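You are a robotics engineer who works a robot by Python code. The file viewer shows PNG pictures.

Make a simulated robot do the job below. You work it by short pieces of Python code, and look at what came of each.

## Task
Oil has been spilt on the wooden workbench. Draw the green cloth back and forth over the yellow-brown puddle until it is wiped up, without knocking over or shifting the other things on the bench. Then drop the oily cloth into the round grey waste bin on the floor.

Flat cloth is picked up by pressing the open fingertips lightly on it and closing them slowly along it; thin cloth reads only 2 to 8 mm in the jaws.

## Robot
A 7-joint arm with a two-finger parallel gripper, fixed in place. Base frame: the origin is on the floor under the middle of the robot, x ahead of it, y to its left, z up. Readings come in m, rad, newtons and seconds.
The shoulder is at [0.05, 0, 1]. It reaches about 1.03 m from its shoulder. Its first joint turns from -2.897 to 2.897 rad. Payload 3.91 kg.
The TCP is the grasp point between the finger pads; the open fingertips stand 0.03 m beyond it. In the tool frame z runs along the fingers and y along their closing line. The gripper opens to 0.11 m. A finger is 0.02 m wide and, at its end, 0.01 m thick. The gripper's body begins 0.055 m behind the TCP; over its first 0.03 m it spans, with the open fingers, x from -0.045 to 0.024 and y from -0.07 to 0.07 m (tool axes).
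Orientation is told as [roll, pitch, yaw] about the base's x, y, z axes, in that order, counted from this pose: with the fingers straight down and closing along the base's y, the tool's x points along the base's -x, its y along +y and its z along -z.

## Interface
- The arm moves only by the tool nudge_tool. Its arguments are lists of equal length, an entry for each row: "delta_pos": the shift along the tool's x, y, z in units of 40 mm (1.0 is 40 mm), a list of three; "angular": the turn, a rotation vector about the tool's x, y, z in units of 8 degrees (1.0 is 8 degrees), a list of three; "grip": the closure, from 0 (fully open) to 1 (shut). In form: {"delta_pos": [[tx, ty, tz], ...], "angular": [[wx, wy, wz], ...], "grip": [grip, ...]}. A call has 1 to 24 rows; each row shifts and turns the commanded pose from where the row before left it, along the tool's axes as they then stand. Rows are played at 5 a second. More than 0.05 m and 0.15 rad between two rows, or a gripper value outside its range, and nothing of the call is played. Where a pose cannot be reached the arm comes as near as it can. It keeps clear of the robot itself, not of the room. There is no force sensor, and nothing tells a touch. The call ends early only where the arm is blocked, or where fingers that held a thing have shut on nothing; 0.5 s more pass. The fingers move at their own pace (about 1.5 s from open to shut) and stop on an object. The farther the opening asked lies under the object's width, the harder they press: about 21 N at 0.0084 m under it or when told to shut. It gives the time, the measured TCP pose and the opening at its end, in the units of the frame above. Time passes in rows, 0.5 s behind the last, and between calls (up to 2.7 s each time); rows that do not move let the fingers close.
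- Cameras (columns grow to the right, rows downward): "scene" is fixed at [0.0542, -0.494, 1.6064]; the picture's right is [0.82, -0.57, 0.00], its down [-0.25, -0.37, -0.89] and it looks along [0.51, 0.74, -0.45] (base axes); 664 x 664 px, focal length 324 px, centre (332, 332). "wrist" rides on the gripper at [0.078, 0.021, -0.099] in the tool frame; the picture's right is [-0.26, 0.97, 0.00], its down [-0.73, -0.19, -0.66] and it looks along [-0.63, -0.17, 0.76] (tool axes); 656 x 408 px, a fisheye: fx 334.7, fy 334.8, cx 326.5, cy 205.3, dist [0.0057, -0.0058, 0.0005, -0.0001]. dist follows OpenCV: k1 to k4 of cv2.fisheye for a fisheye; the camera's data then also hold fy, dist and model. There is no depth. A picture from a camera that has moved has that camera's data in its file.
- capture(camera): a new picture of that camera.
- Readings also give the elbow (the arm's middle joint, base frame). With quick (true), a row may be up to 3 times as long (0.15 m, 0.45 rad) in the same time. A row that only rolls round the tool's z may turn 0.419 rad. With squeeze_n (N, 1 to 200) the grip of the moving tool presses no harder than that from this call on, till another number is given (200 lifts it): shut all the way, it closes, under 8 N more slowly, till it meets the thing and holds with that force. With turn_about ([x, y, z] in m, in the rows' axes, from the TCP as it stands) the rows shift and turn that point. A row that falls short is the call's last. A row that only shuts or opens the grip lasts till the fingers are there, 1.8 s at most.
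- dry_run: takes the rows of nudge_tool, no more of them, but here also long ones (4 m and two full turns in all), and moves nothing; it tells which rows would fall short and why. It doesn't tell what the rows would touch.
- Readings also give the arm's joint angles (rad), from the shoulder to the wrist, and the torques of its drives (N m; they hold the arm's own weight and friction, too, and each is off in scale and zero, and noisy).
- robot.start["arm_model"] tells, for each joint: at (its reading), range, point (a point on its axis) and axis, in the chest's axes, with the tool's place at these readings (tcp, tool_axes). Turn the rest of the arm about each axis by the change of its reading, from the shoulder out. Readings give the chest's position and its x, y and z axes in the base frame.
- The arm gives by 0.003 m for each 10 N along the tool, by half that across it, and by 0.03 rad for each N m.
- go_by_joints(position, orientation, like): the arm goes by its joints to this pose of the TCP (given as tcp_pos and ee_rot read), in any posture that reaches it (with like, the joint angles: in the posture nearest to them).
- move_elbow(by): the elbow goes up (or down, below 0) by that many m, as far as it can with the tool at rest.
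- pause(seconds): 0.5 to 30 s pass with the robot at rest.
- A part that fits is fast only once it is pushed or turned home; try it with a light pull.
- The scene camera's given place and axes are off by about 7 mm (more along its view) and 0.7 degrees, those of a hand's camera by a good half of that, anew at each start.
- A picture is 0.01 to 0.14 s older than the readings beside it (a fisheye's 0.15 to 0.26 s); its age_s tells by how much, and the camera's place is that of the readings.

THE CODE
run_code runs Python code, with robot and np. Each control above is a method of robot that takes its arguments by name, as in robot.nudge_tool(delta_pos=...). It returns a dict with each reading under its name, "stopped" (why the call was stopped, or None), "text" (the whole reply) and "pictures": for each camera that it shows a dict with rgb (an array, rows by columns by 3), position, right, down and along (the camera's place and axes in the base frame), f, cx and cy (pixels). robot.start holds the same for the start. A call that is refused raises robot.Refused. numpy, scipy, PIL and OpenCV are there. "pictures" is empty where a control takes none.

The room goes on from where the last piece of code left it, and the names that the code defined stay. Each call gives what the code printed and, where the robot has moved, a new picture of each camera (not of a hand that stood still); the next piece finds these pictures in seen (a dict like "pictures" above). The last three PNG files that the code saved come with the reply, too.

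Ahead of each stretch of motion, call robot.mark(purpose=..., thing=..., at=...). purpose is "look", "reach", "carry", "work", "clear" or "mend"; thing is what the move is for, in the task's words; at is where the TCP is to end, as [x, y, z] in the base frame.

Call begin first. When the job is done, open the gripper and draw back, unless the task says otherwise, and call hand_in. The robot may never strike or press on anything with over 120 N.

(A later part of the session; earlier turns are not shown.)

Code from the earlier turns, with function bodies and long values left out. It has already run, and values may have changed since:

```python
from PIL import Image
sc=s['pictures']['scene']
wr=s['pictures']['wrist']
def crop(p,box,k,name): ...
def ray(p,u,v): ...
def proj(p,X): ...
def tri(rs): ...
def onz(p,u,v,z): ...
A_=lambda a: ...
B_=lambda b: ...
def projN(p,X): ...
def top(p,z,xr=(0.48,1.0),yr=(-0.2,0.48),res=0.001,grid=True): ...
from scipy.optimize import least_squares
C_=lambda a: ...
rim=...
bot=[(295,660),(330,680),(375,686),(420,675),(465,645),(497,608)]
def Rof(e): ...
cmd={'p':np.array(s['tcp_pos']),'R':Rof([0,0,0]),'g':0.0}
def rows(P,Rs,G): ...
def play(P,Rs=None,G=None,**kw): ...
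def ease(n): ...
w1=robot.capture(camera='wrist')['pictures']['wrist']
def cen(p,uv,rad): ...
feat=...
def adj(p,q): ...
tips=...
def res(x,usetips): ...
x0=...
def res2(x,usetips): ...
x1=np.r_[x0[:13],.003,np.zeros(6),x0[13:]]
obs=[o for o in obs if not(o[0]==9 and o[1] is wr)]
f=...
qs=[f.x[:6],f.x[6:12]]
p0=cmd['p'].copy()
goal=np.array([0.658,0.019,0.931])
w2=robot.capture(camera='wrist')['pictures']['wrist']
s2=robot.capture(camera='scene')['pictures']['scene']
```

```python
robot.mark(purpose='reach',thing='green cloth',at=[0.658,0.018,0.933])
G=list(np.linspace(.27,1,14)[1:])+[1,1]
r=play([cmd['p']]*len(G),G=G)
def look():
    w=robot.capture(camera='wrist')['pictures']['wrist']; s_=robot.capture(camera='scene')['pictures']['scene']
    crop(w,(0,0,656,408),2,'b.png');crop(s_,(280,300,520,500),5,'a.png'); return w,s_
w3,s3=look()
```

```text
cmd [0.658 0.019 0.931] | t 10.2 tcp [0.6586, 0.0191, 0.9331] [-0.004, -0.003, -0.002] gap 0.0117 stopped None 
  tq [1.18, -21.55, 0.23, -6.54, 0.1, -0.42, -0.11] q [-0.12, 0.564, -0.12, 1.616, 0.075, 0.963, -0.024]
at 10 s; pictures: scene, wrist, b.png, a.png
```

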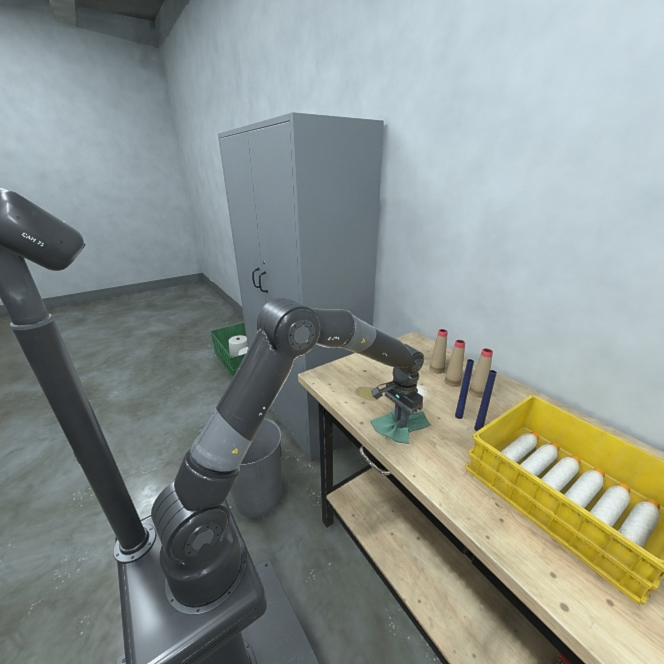

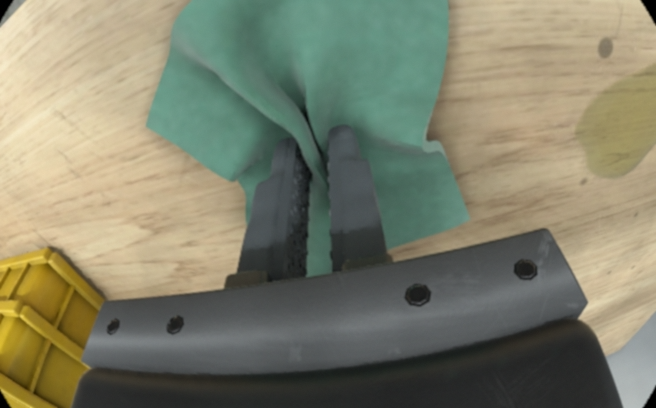

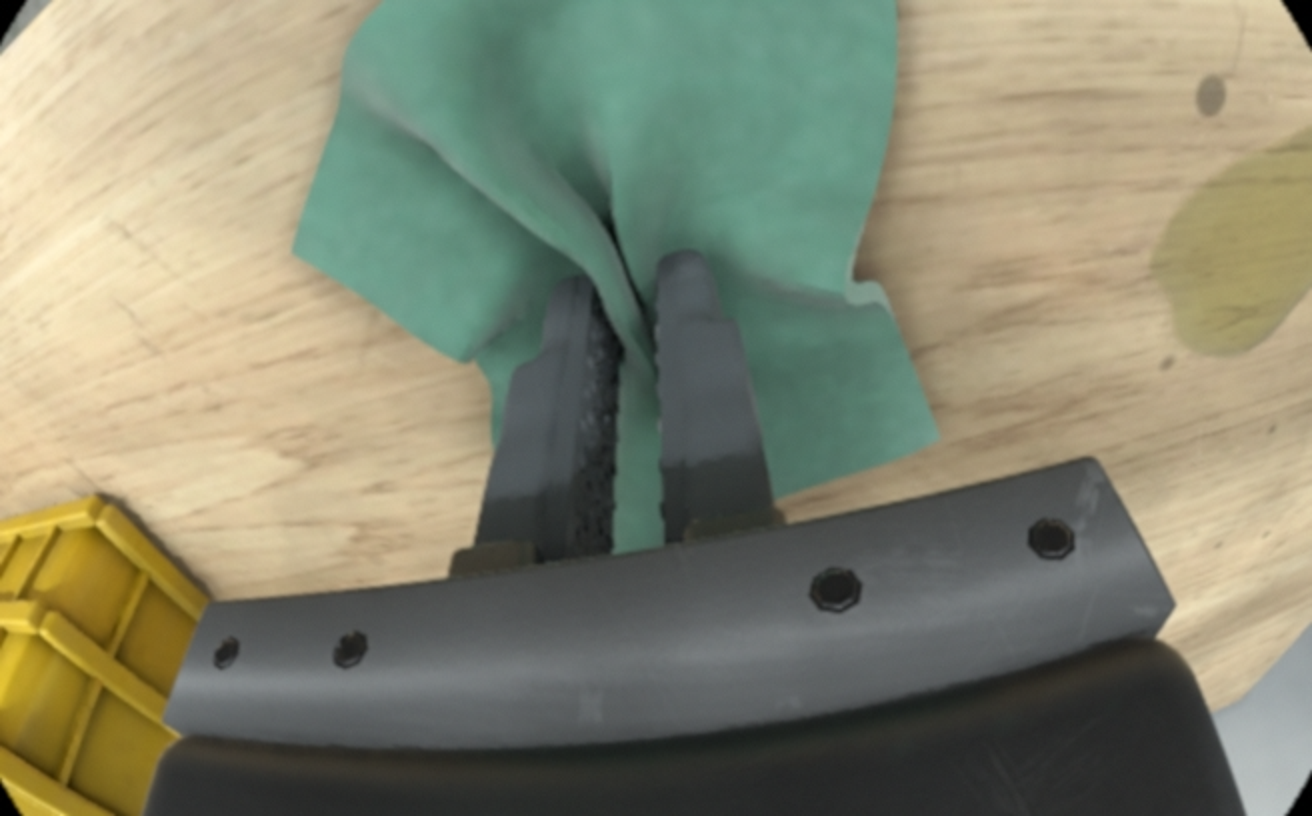

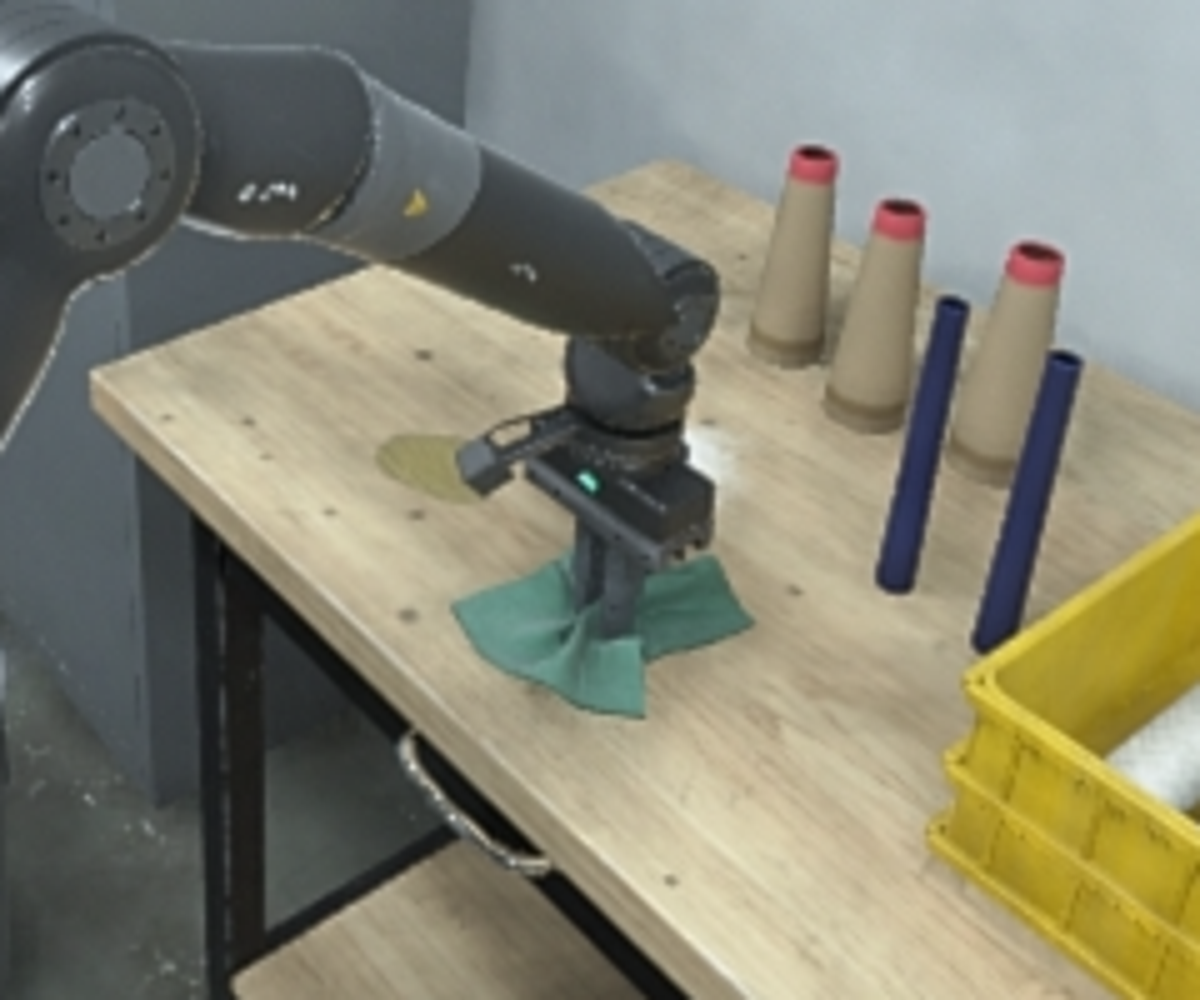

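```python
im=top(adj(w1,qs[1]),.9,xr=(.6,.78),yr=(.1,.3),grid=False).astype(float)
m=((im[...,0]-im[...,1])<13)&((im[...,1]-im[...,2])>42)
from scipy import ndimage as ndi
l,n=ndi.label(ndi.binary_opening(m,iterations=2)); m=l==np.argmax(np.bincount(l.ravel())[1:])+1
ii,jj=np.nonzero(m); print('puddle x',.78-ii.max()*.001,.78-ii.min()*.001,'y',.3-jj.max()*.001,.3-jj.min()*.001)
ZW=0.9325
robot.mark(purpose='work',thing='yellow-brown puddle',at=[0.679,0.32,0.933])
p0=cmd['p'].copy(); P=[]
for a in ease(16):
    y=p0[1]+(0.32-p0[1])*a; u=min(1,(y-p0[1])/0.09)
    P.append([p0[0]+(0.679-p0[0])*(3*u*u-2*u**3),y,ZW+(0.002 if y<0.08 else 0)])
r=play(P)
w4,s4=look()
```

```text
puddle x 0.645 0.71 y 0.16099999999999998 0.235
cmd [0.679  0.32   0.9325] | t 13.7 tcp [0.6789, 0.321, 0.9341] [-0.006, -0.001, -0.002] gap 0.0118 stopped None 
  tq [0.44, -26.57, 1.41, -8.53, 0.39, -0.5, -0.06] q [-0.513, 0.787, -0.072, 1.213, 0.049, 1.145, 0.445]
at 14 s; pictures: scene, wrist, b.png, a.png
```

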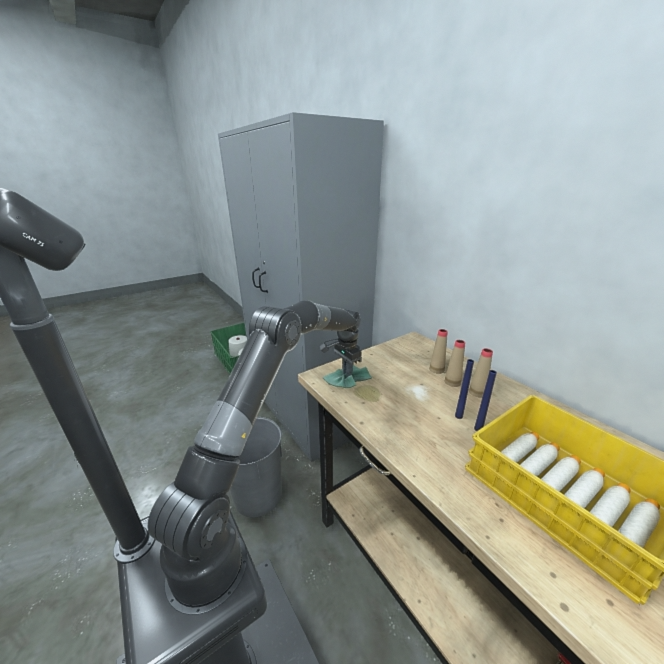

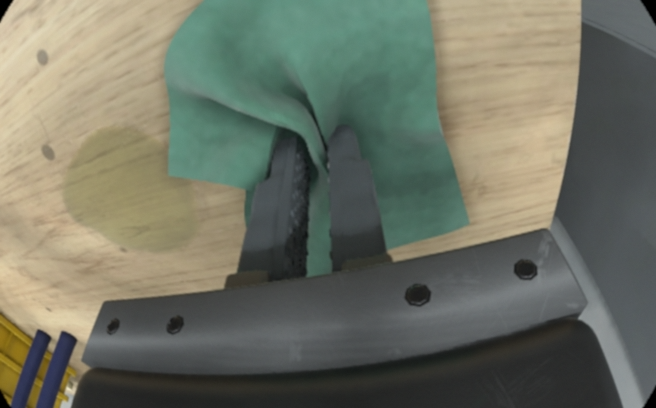

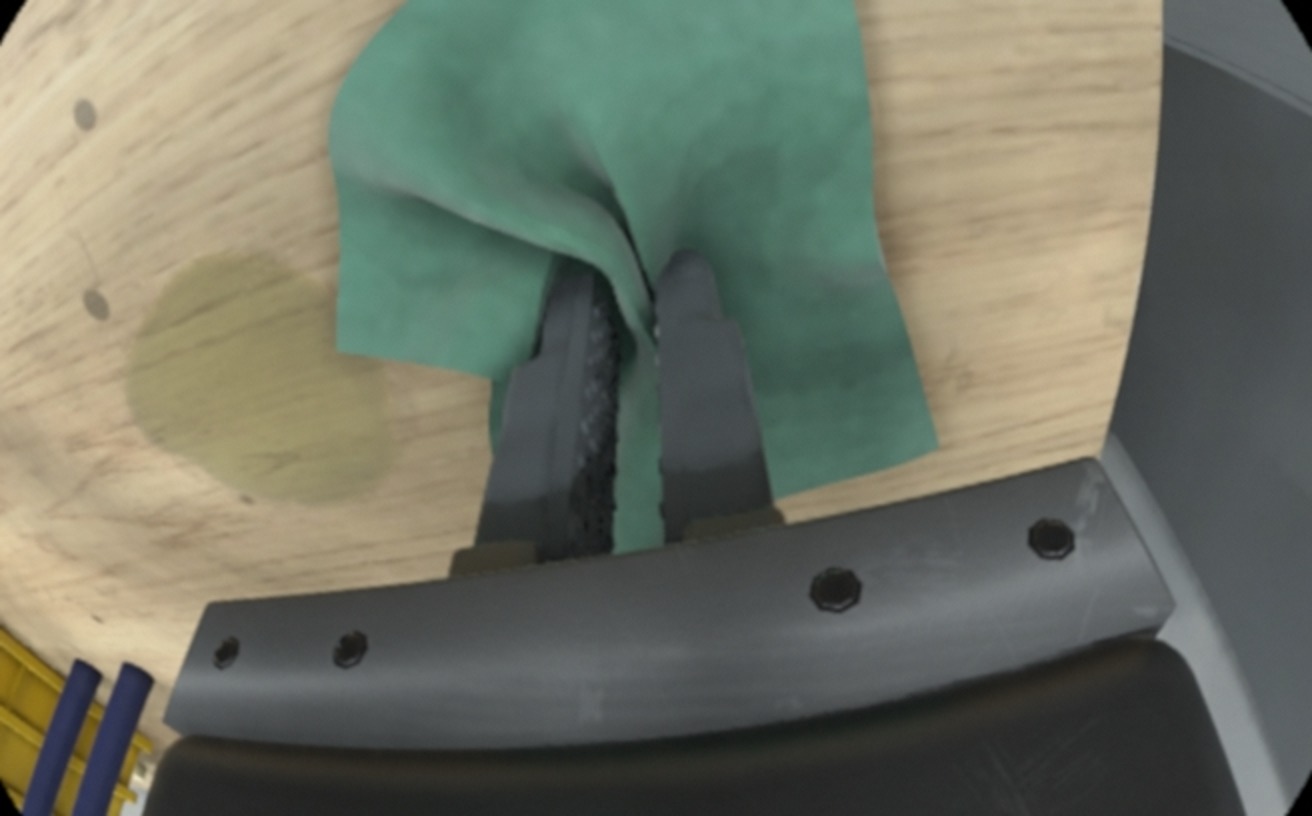

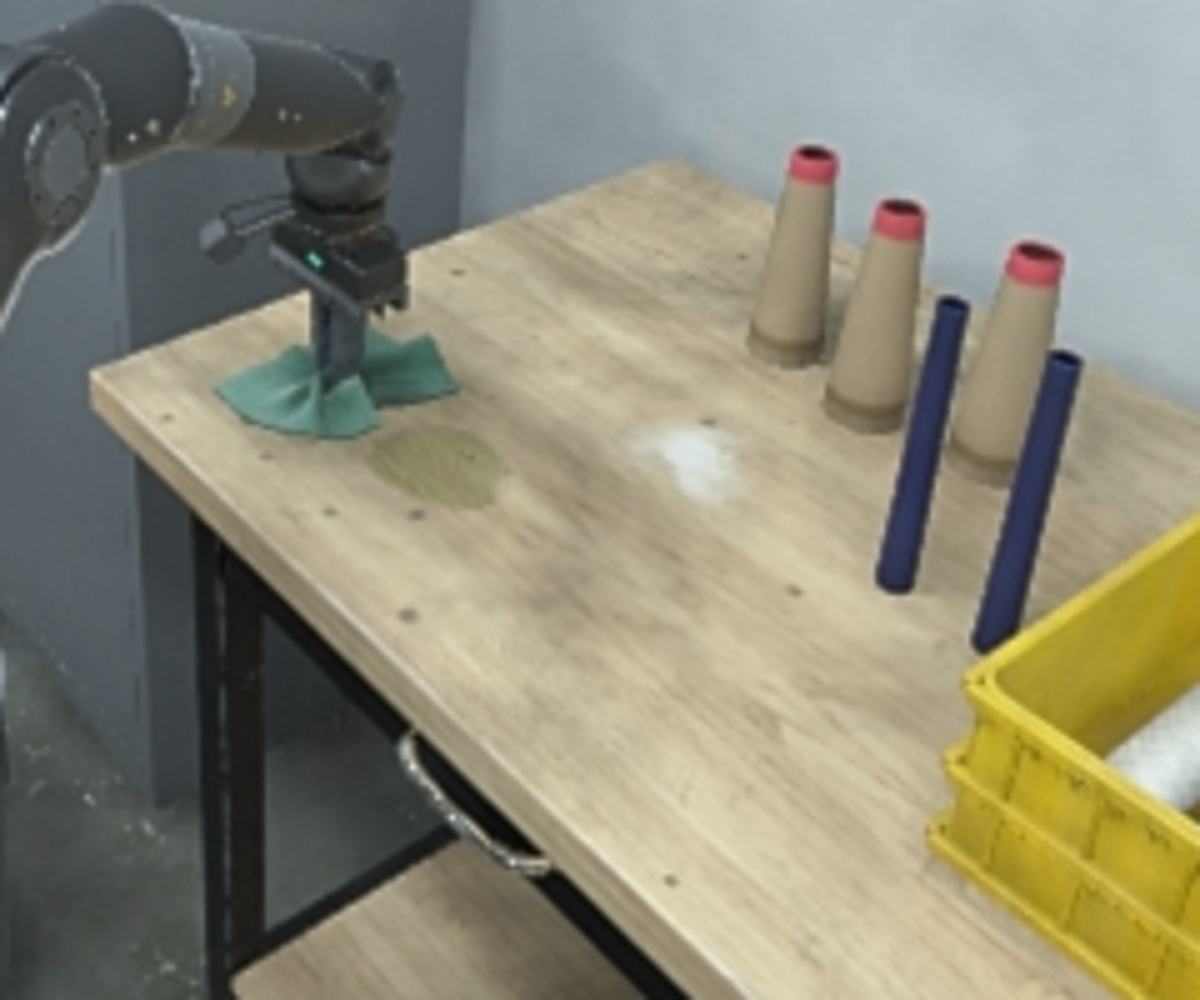

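```python
def strokes(ends,n=8,z=ZW):
    p=cmd['p'].copy();P=[]
    for x,y in ends:
        for k,a in enumerate(ease(n)):
            u=min(1,(k+1)/3); P.append([p[0]+(x-p[0])*u,p[1]+(y-p[1])*a,z])
        p=np.array(P[-1])
    return P
robot.mark(purpose='work',thing='yellow-brown puddle',at=[0.68,0.33,0.933])
r=play(strokes([(.655,.125),(.668,.275),(.69,.125)]))
if r['stopped'] is None and r['finger_gap']>0.005:
    r=play(strokes([(.705,.275),(.692,.125),(.678,.335)]))
w5,s5=look()
```

```text
cmd [0.69   0.125  0.9325] | t 18.8 tcp [0.6893, 0.1259, 0.9333] [0.004, -0.002, -0.001] gap 0.0118 stopped None 
  tq [1.85, -24.3, -0.74, -7.12, -0.35, -0.18, -0.13] q [-0.258, 0.656, -0.096, 1.454, 0.07, 1.033, 0.145]
cmd [0.678  0.335  0.9325] | t 24.1 tcp [0.6765, 0.337, 0.9332] [-0.003, -0.002, -0.002] gap 0.0118 stopped None 
  tq [0.99, -27.64, 0.95, -8.59, 0.38, -0.64, -0.14] q [-0.539, 0.803, -0.084, 1.183, 0.061, 1.159, 0.457]
at 24 s; pictures: scene, wrist, b.png, a.png
```

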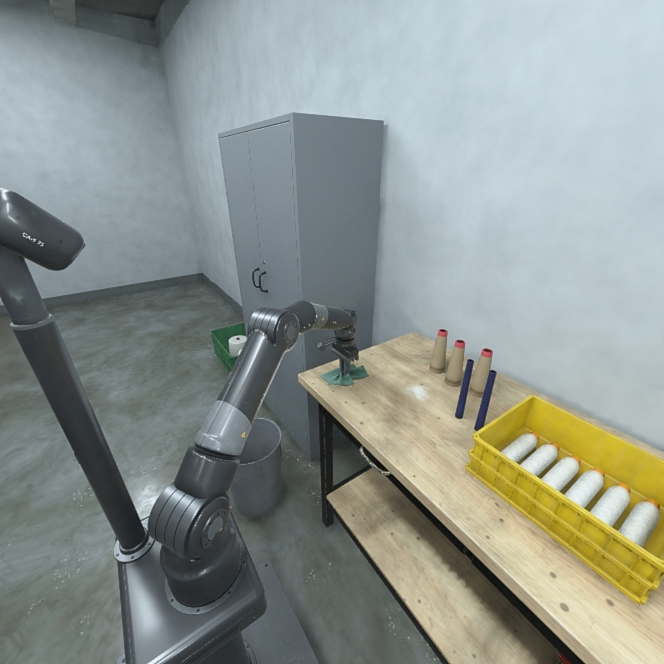

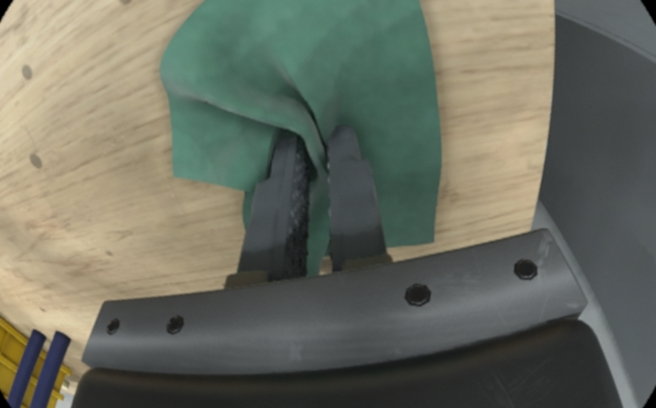

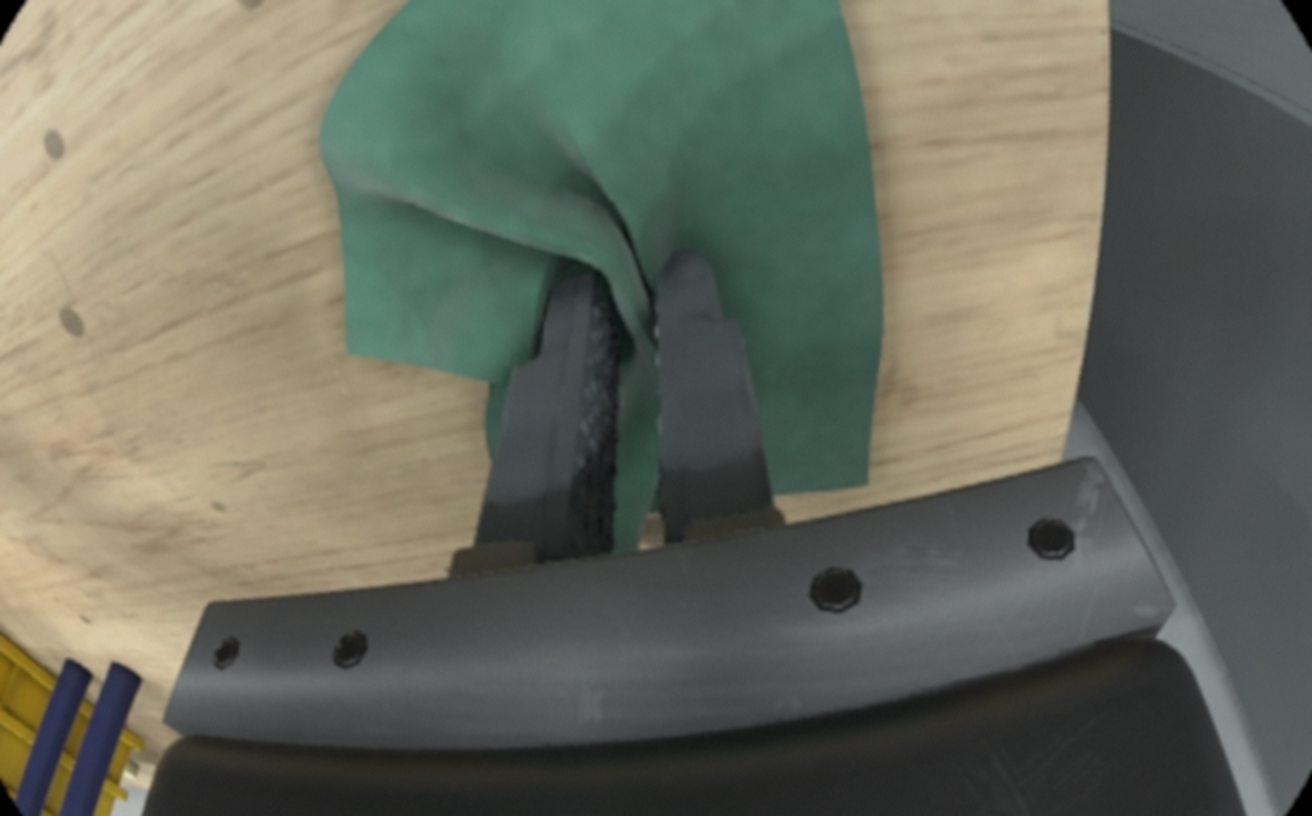

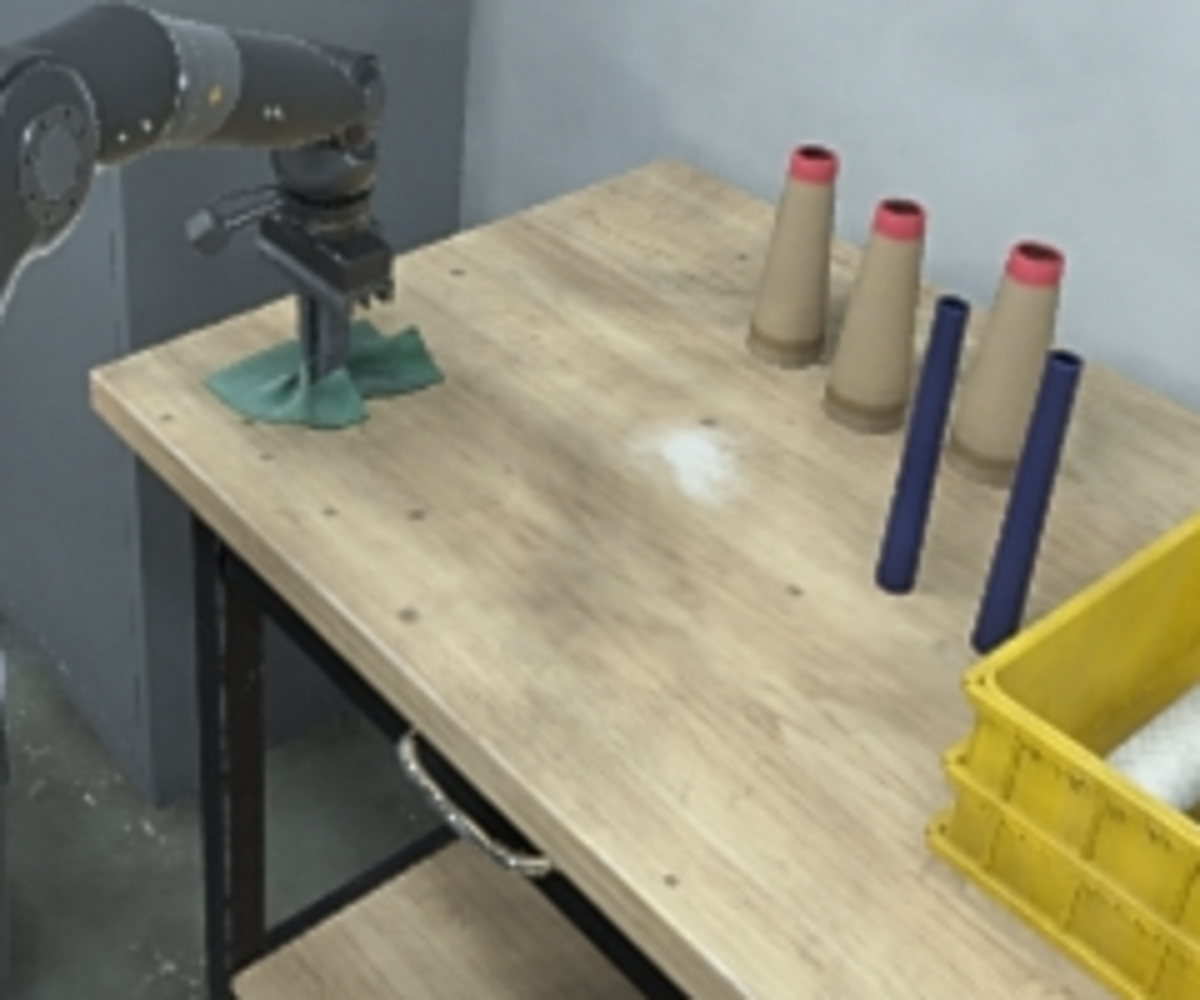

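```python
def chroma(p,q):
    im=top(adj(p,q),.9,xr=(.56,.80),yr=(.06,.36),grid=False); a=np.log(ndi.gaussian_filter(im.astype(float),(1.5,1.5,0))+1)
    yb=a[...,1]-a[...,2]; rg=a[...,0]-a[...,1]; c=yb-rg
    n=lambda v,k:np.repeat(np.clip(128+(v-np.median(v))*k,0,255)[...,None],3,2).astype(np.uint8)
    return np.vstack([im,n(yb,900),n(c,900)])
Image.fromarray(np.hstack([chroma(w1,qs[1]),chroma(w4,qs[1]),chroma(w5,qs[1]),chroma(sc,qs[0]),chroma(s5,qs[0])])).save('a.png')
sca=adj(sc,qs[0])
Pb=np.array([onz(sca,*C_(a),0) for a in bot])[:,:2]
print(least_squares(lambda q:np.linalg.norm(Pb-q[:2],axis=1)-q[2],[.4,.73,.12]).x)
for h in(.38,.4,.42,.44):
    Pr=np.array([onz(sca,*C_(a),h) for a in rim])[:,:2]
    print(h,least_squares(lambda q:np.linalg.norm(Pr-q[:2],axis=1)-q[2],[*Pr.mean(0),.15]).x)
yaw=np.arctan2(.73,.345)
for z,tilt in((.62,0),(.62,20),(.6,30),(.56,30)):
    Rg=Rof([0,-np.radians(tilt),yaw])
    d=robot.dry_run(**rows([[.66,.35,1.06],[.42,.68,1.0],[.394,.73,z]],[cmd['R'],Rof([0,-.1,.9]),Rg],[1,1,1]));print(z,tilt,d['text'])
```

```text
[0.3813 0.7292 0.1297]
0.38 [0.3898 0.7641 0.1601]
0.4 [0.3843 0.7435 0.1575]
0.42 [0.3787 0.7229 0.1549]
0.44 [0.3731 0.7023 0.1523]
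0.62 0 every row is in reach
0.62 20 every row is in reach
0.6 30 every row is in reach
0.56 30 every row is in reach
at 24 s; pictures: scene, wrist, a.png
```

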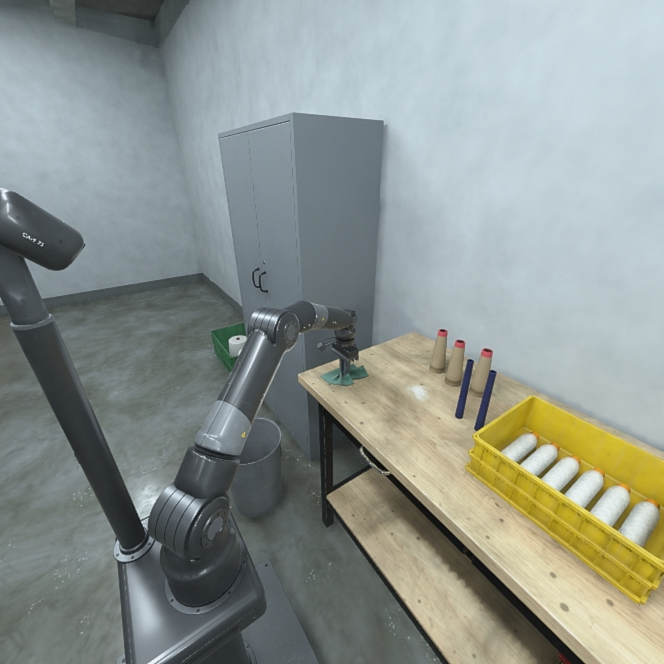

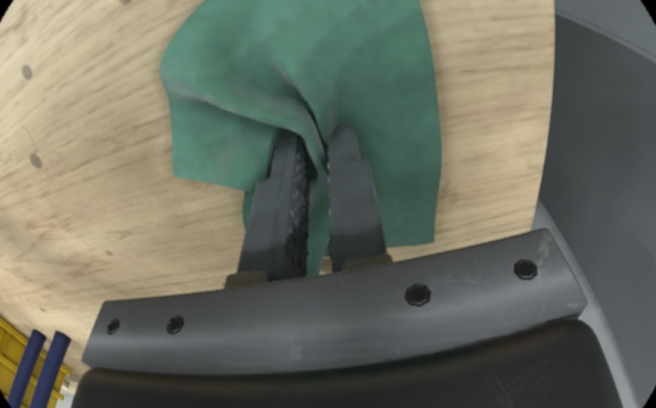

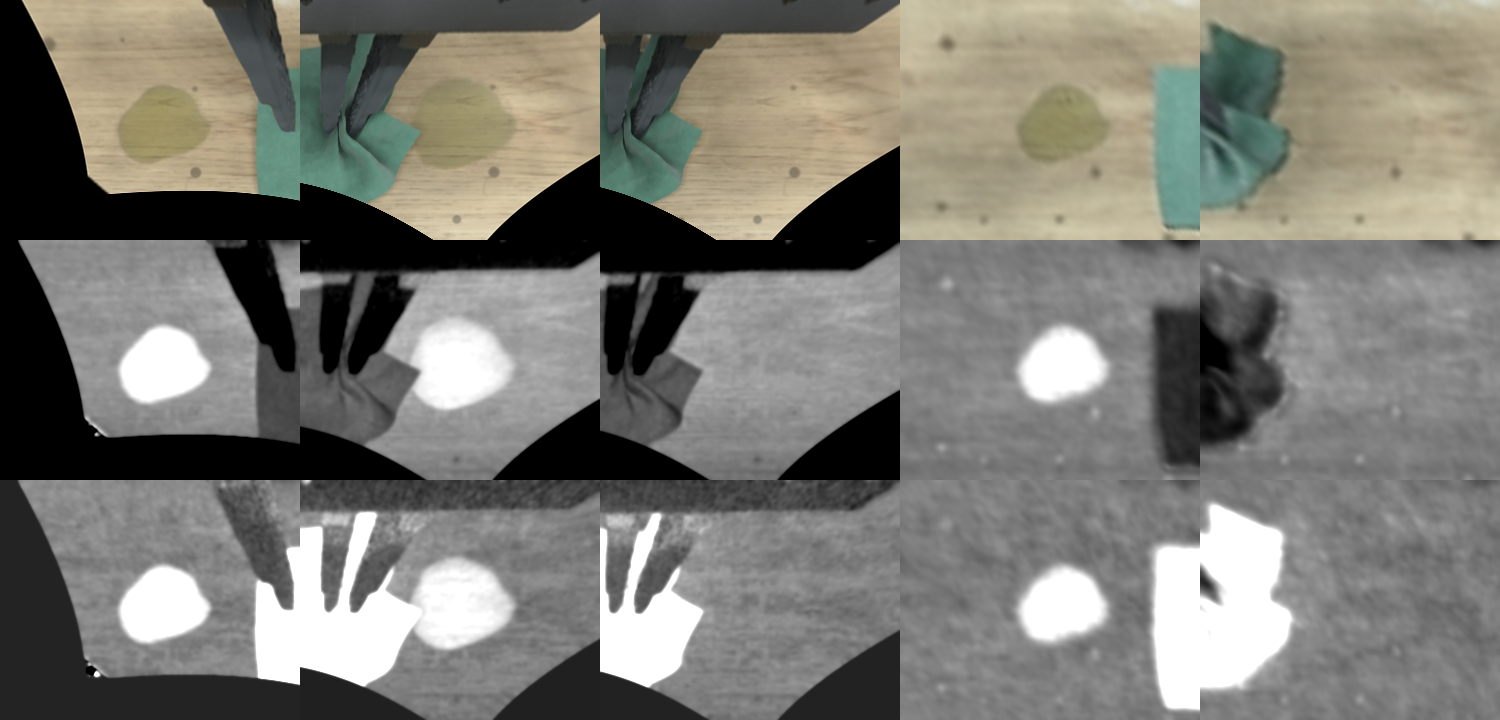

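```python
BIN=np.array([0.381,0.729]); az1=np.arctan2(BIN[1],BIN[0]-.05); rad1=np.hypot(BIN[1],BIN[0]-.05)-0.013
drop=np.array([.05+rad1*np.cos(az1),rad1*np.sin(az1),0.52]); Rd=Rof([0,-np.radians(25),az1-0.35])
print(drop,robot.dry_run(**rows([[.655,.355,1.07],[.44,.65,1.0],drop],[cmd['R'],Rof([0,-.1,.6]),Rd],[1,1,1]))['text'])
robot.mark(purpose='carry',thing='oily cloth',at=drop.tolist())
p0=cmd['p'].copy();goal=np.array([.655,.357,1.07]);e=ease(8)
r=play([np.r_[p0[:2]+(goal-p0)[:2]*a*a,p0[2]+(goal-p0)[2]*a] for a in e],[Rof([0,0,.06*a*a]) for a in e])
w6,s6=look()
```

```text
[0.3756 0.7172 0.52  ] every row is in reach
cmd [0.655 0.357 1.07 ] | t 26.0 tcp [0.6534, 0.3573, 1.0715] [-0.006, 0.0, 0.056] gap 0.0117 stopped None 
  tq [1.45, -28.34, 0.32, -9.61, 0.2, -0.27, -0.05] q [-0.572, 0.7, -0.068, 1.023, 0.038, 1.424, 0.457]
at 26 s; pictures: scene, wrist, b.png, a.png
```

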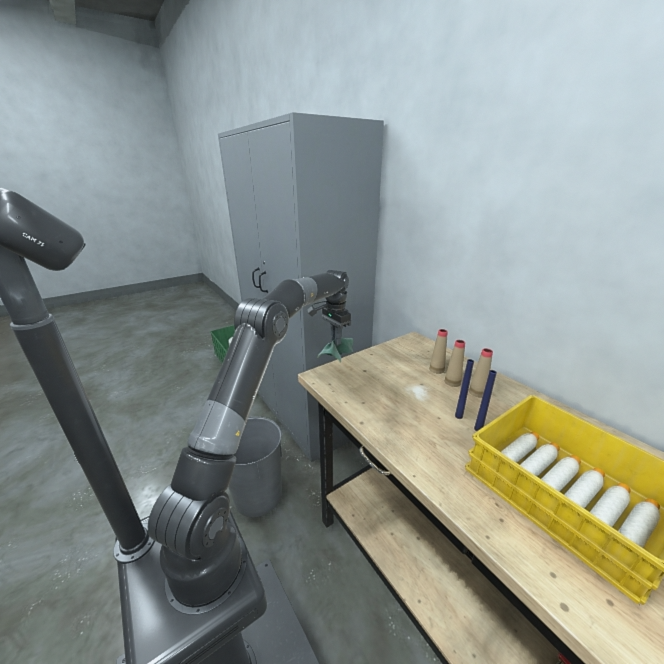

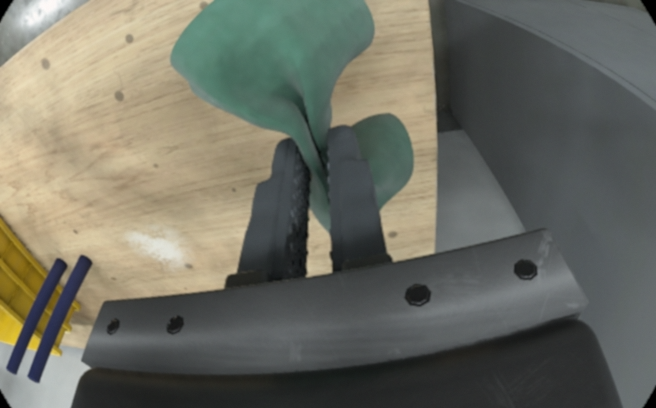

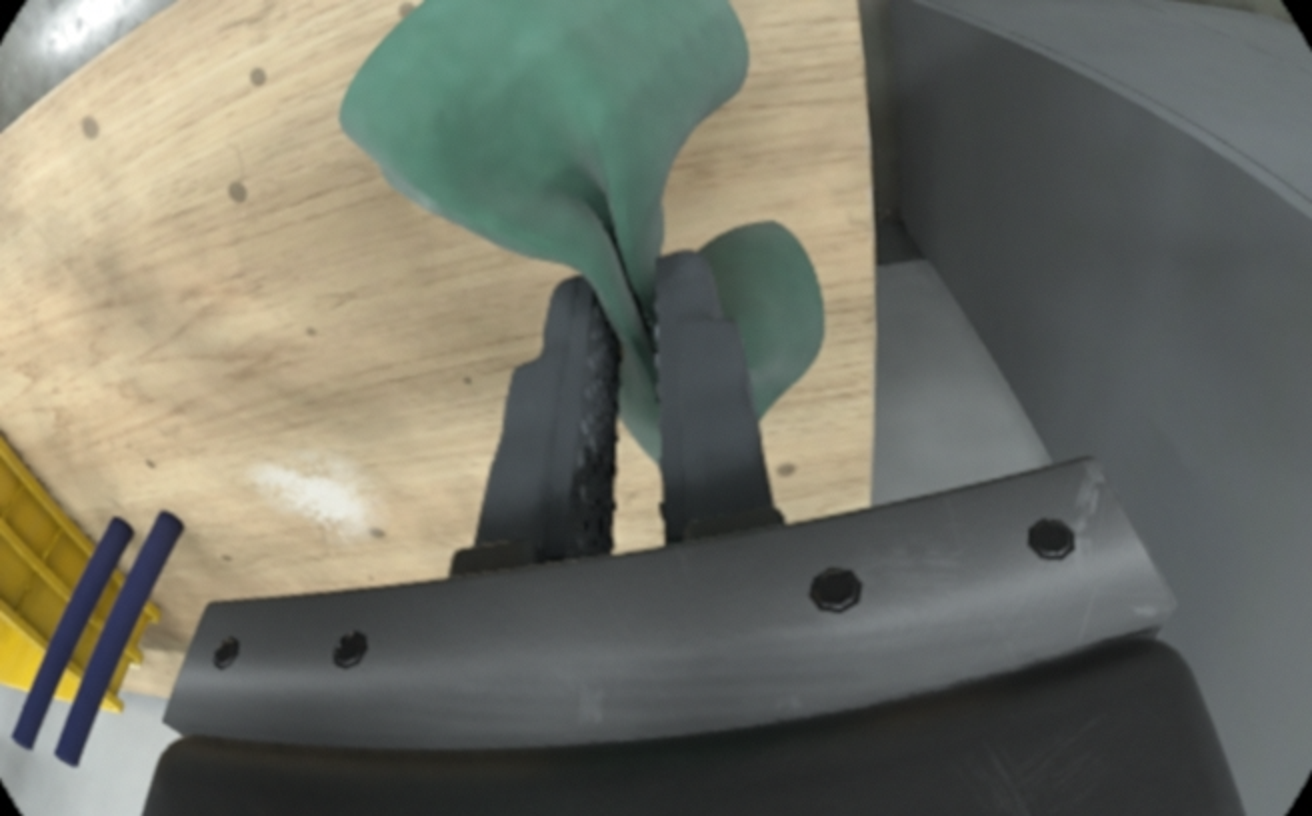

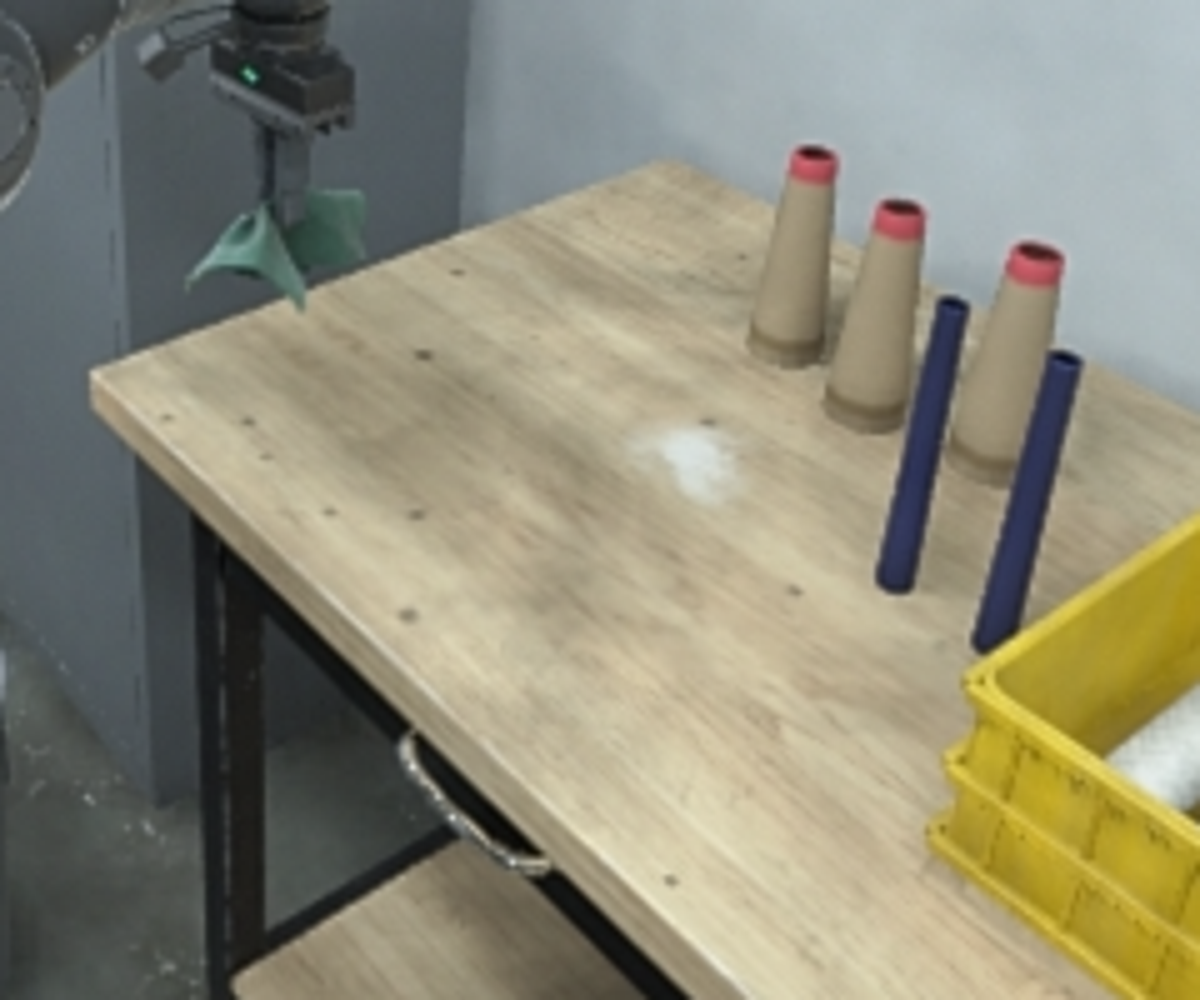

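```python
p0=cmd['p'].copy(); drop[2]=0.51
c=np.array([p0,[.42,.62,1.10],[drop[0],drop[1]-.01,.98],drop]); t=np.linspace(0,1,400)[:,None]
B=(1-t)**3*c[0]+3*(1-t)**2*t*c[1]+3*(1-t)*t*t*c[2]+t**3*c[3]
L=np.r_[0,np.cumsum(np.linalg.norm(np.diff(B,axis=0),axis=1))]
v=np.r_[.2,.5,.8,np.ones(17),.85,.6,.35,.12]; u=np.cumsum(v)/v.sum()
P=[np.array([np.interp(a*L[-1],L,B[:,k]) for k in range(3)]) for a in u]
Rs=[Rof([0,-np.radians(25)*a*a,.06+(az1-.35-.06)*(1-(1-a)**2)]) for a in u]
clr=min(np.linalg.norm([max(0,.53-p[0]),max(0,p[1]-.45),max(0,p[2]-.9)]) for p in P)
d=robot.dry_run(**rows(P,Rs,[1]*24))['text']
print(L[-1],L[-1]/v.sum(),clr,d)
if 'every row is in reach' in d and clr>.15:
    robot.mark(purpose='carry',thing='oily cloth',at=drop.tolist())
    r=play(P,Rs)
    w7,s7=look(); crop(s7,(160,340,360,540),5,'a.png')
```

```text
0.8704384446295802 0.04262676026589521 0.17069712144678773 every row is in reach
cmd [0.3756 0.7172 0.51  ] | t 32.3 tcp [0.3751, 0.7182, 0.5114] [0.002, -0.435, 0.789] gap 0.0089 stopped None 
  tq [0.9, -34.46, -0.39, -7.95, -0.14, -0.65, -0.13] q [-1.243, 1.529, -0.117, 0.918, -0.246, 0.312, 0.691]
at 32 s; pictures: scene, wrist, b.png, a.png
```

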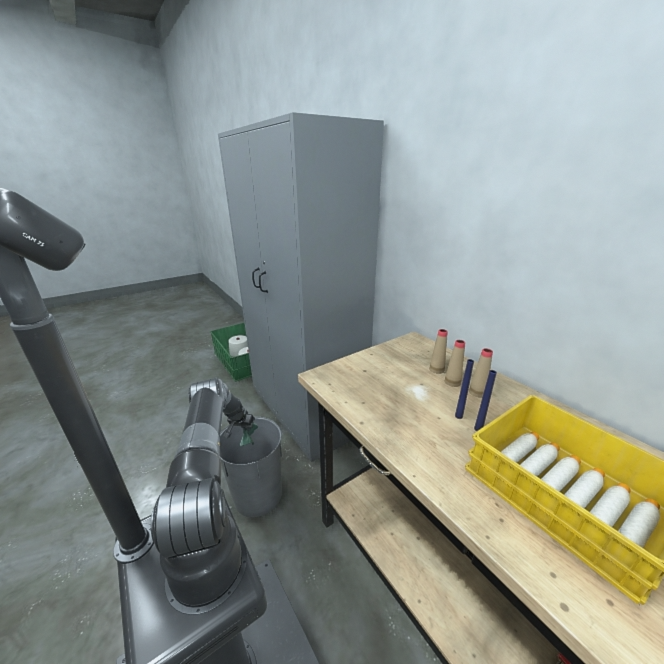

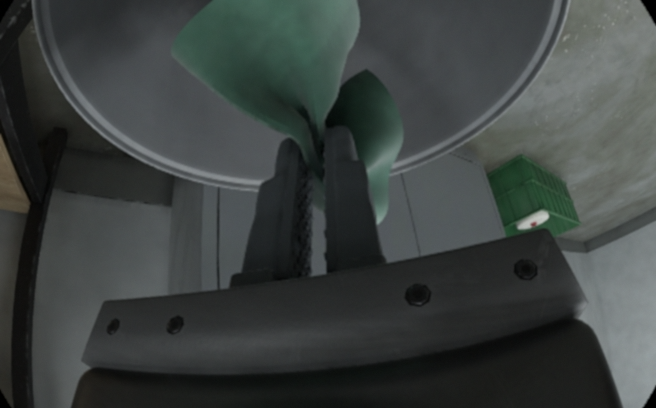

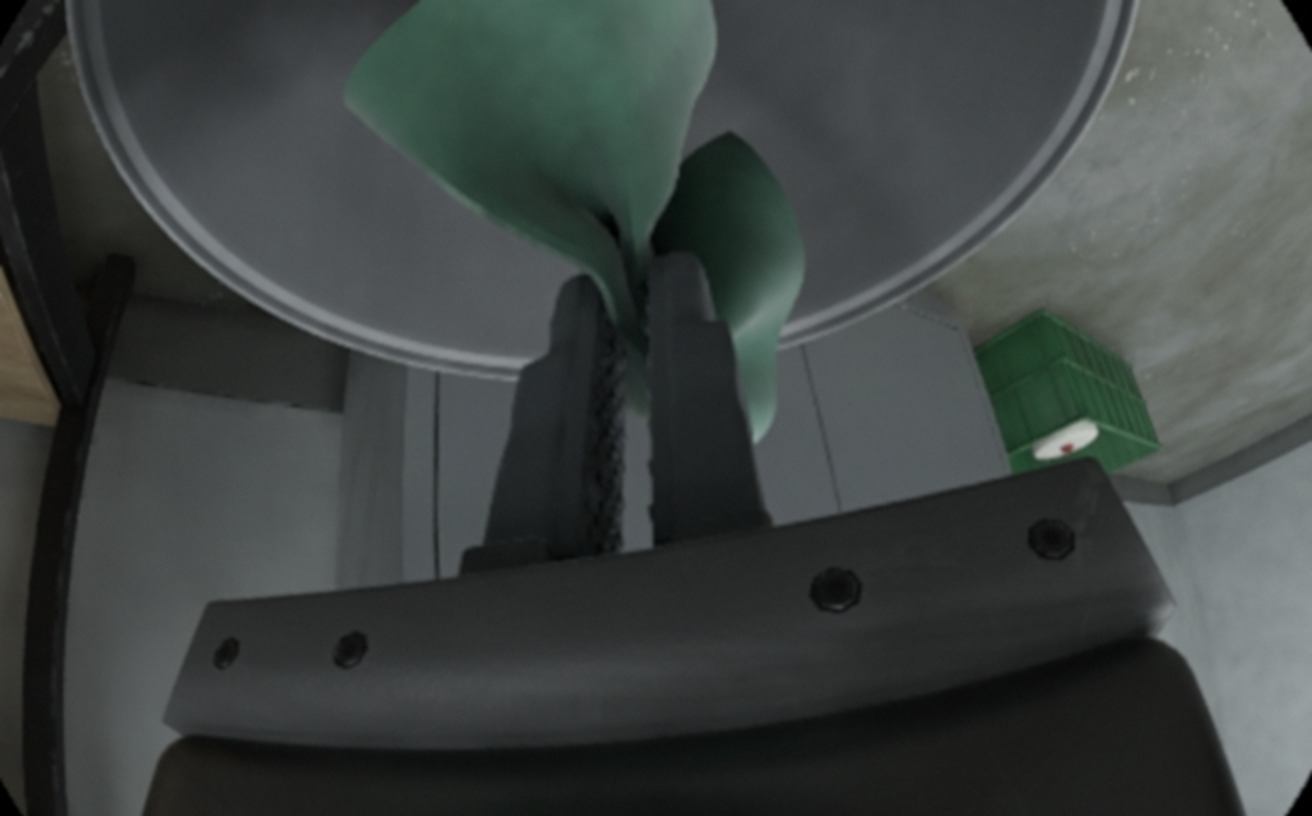

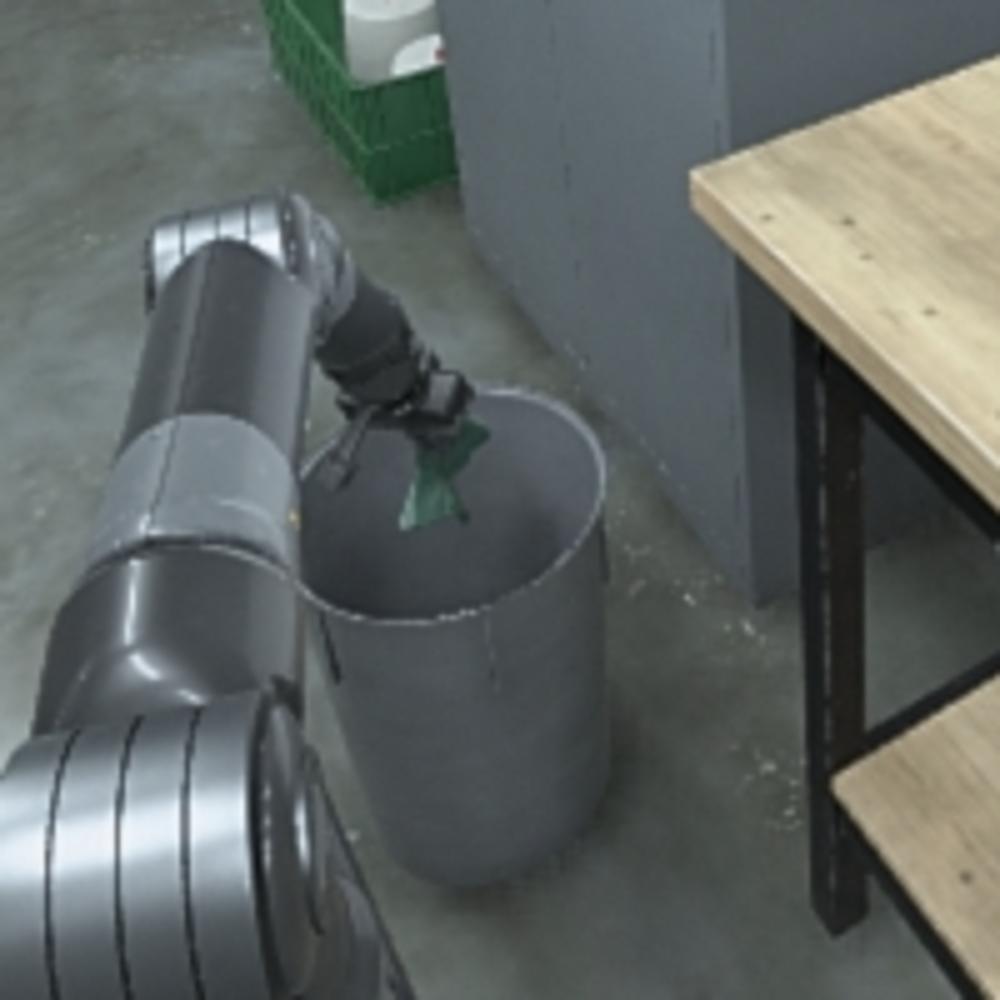

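```python
w7a=adj(w7,qs[1])
Pr=np.array([onz(w7a,*B_(b),.414) for b in[(76,20),(95,110),(150,205),(250,295),(370,350),(480,370),(820,328),(930,275),(1030,190),(1105,90),(1130,10)]])[:,:2]
f_=least_squares(lambda q:np.linalg.norm(Pr-q[:2],axis=1)-q[2],[.38,.73,.15]);print(f_.x,np.std(f_.fun),'tips',cmd['p']+cmd['R'][:,2]*.03)
def chroma2(p):
    im=top(adj(p,qs[0]),.9,xr=(.52,.86),yr=(-.1,.46),grid=False); a=np.log(ndi.gaussian_filter(im.astype(float),(2,2,0))+1)
    v=a[...,1]-a[...,2]; return np.vstack([im,np.repeat(np.clip(128+(v-np.median(v))*1200,0,255)[...,None],3,2).astype(np.uint8)])
Image.fromarray(np.hstack([chroma2(sc),chroma2(s7)])).save('a.png')
```

```text
[0.3806 0.7281 0.1632] 0.0010793464949084004 tips [0.3845 0.7262 0.4828]
at 32 s; pictures: a.png
```

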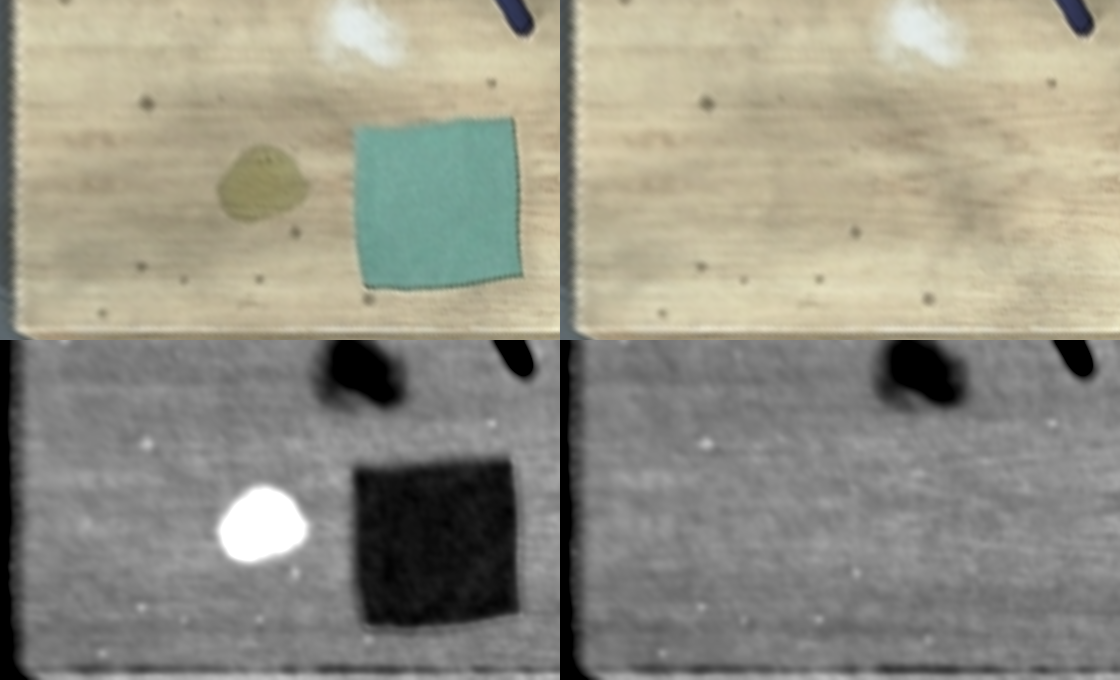

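```python
robot.mark(purpose='clear',thing='oily cloth',at=cmd['p'].tolist())
r=play([cmd['p']],G=[0.0])
w8,s8=look(); crop(s8,(160,340,360,540),5,'a.png')
```

```text
cmd [0.3756 0.7172 0.51  ] | t 34.2 tcp [0.3749, 0.7182, 0.5111] [0.0, -0.434, 0.795] gap 0.1098 stopped None 
  tq [1.1, -33.84, -0.61, -7.36, 0.03, -0.56, -0.12] q [-1.241, 1.531, -0.113, 0.918, -0.248, 0.312, 0.684]
at 34 s; pictures: scene, wrist, b.png, a.png
```

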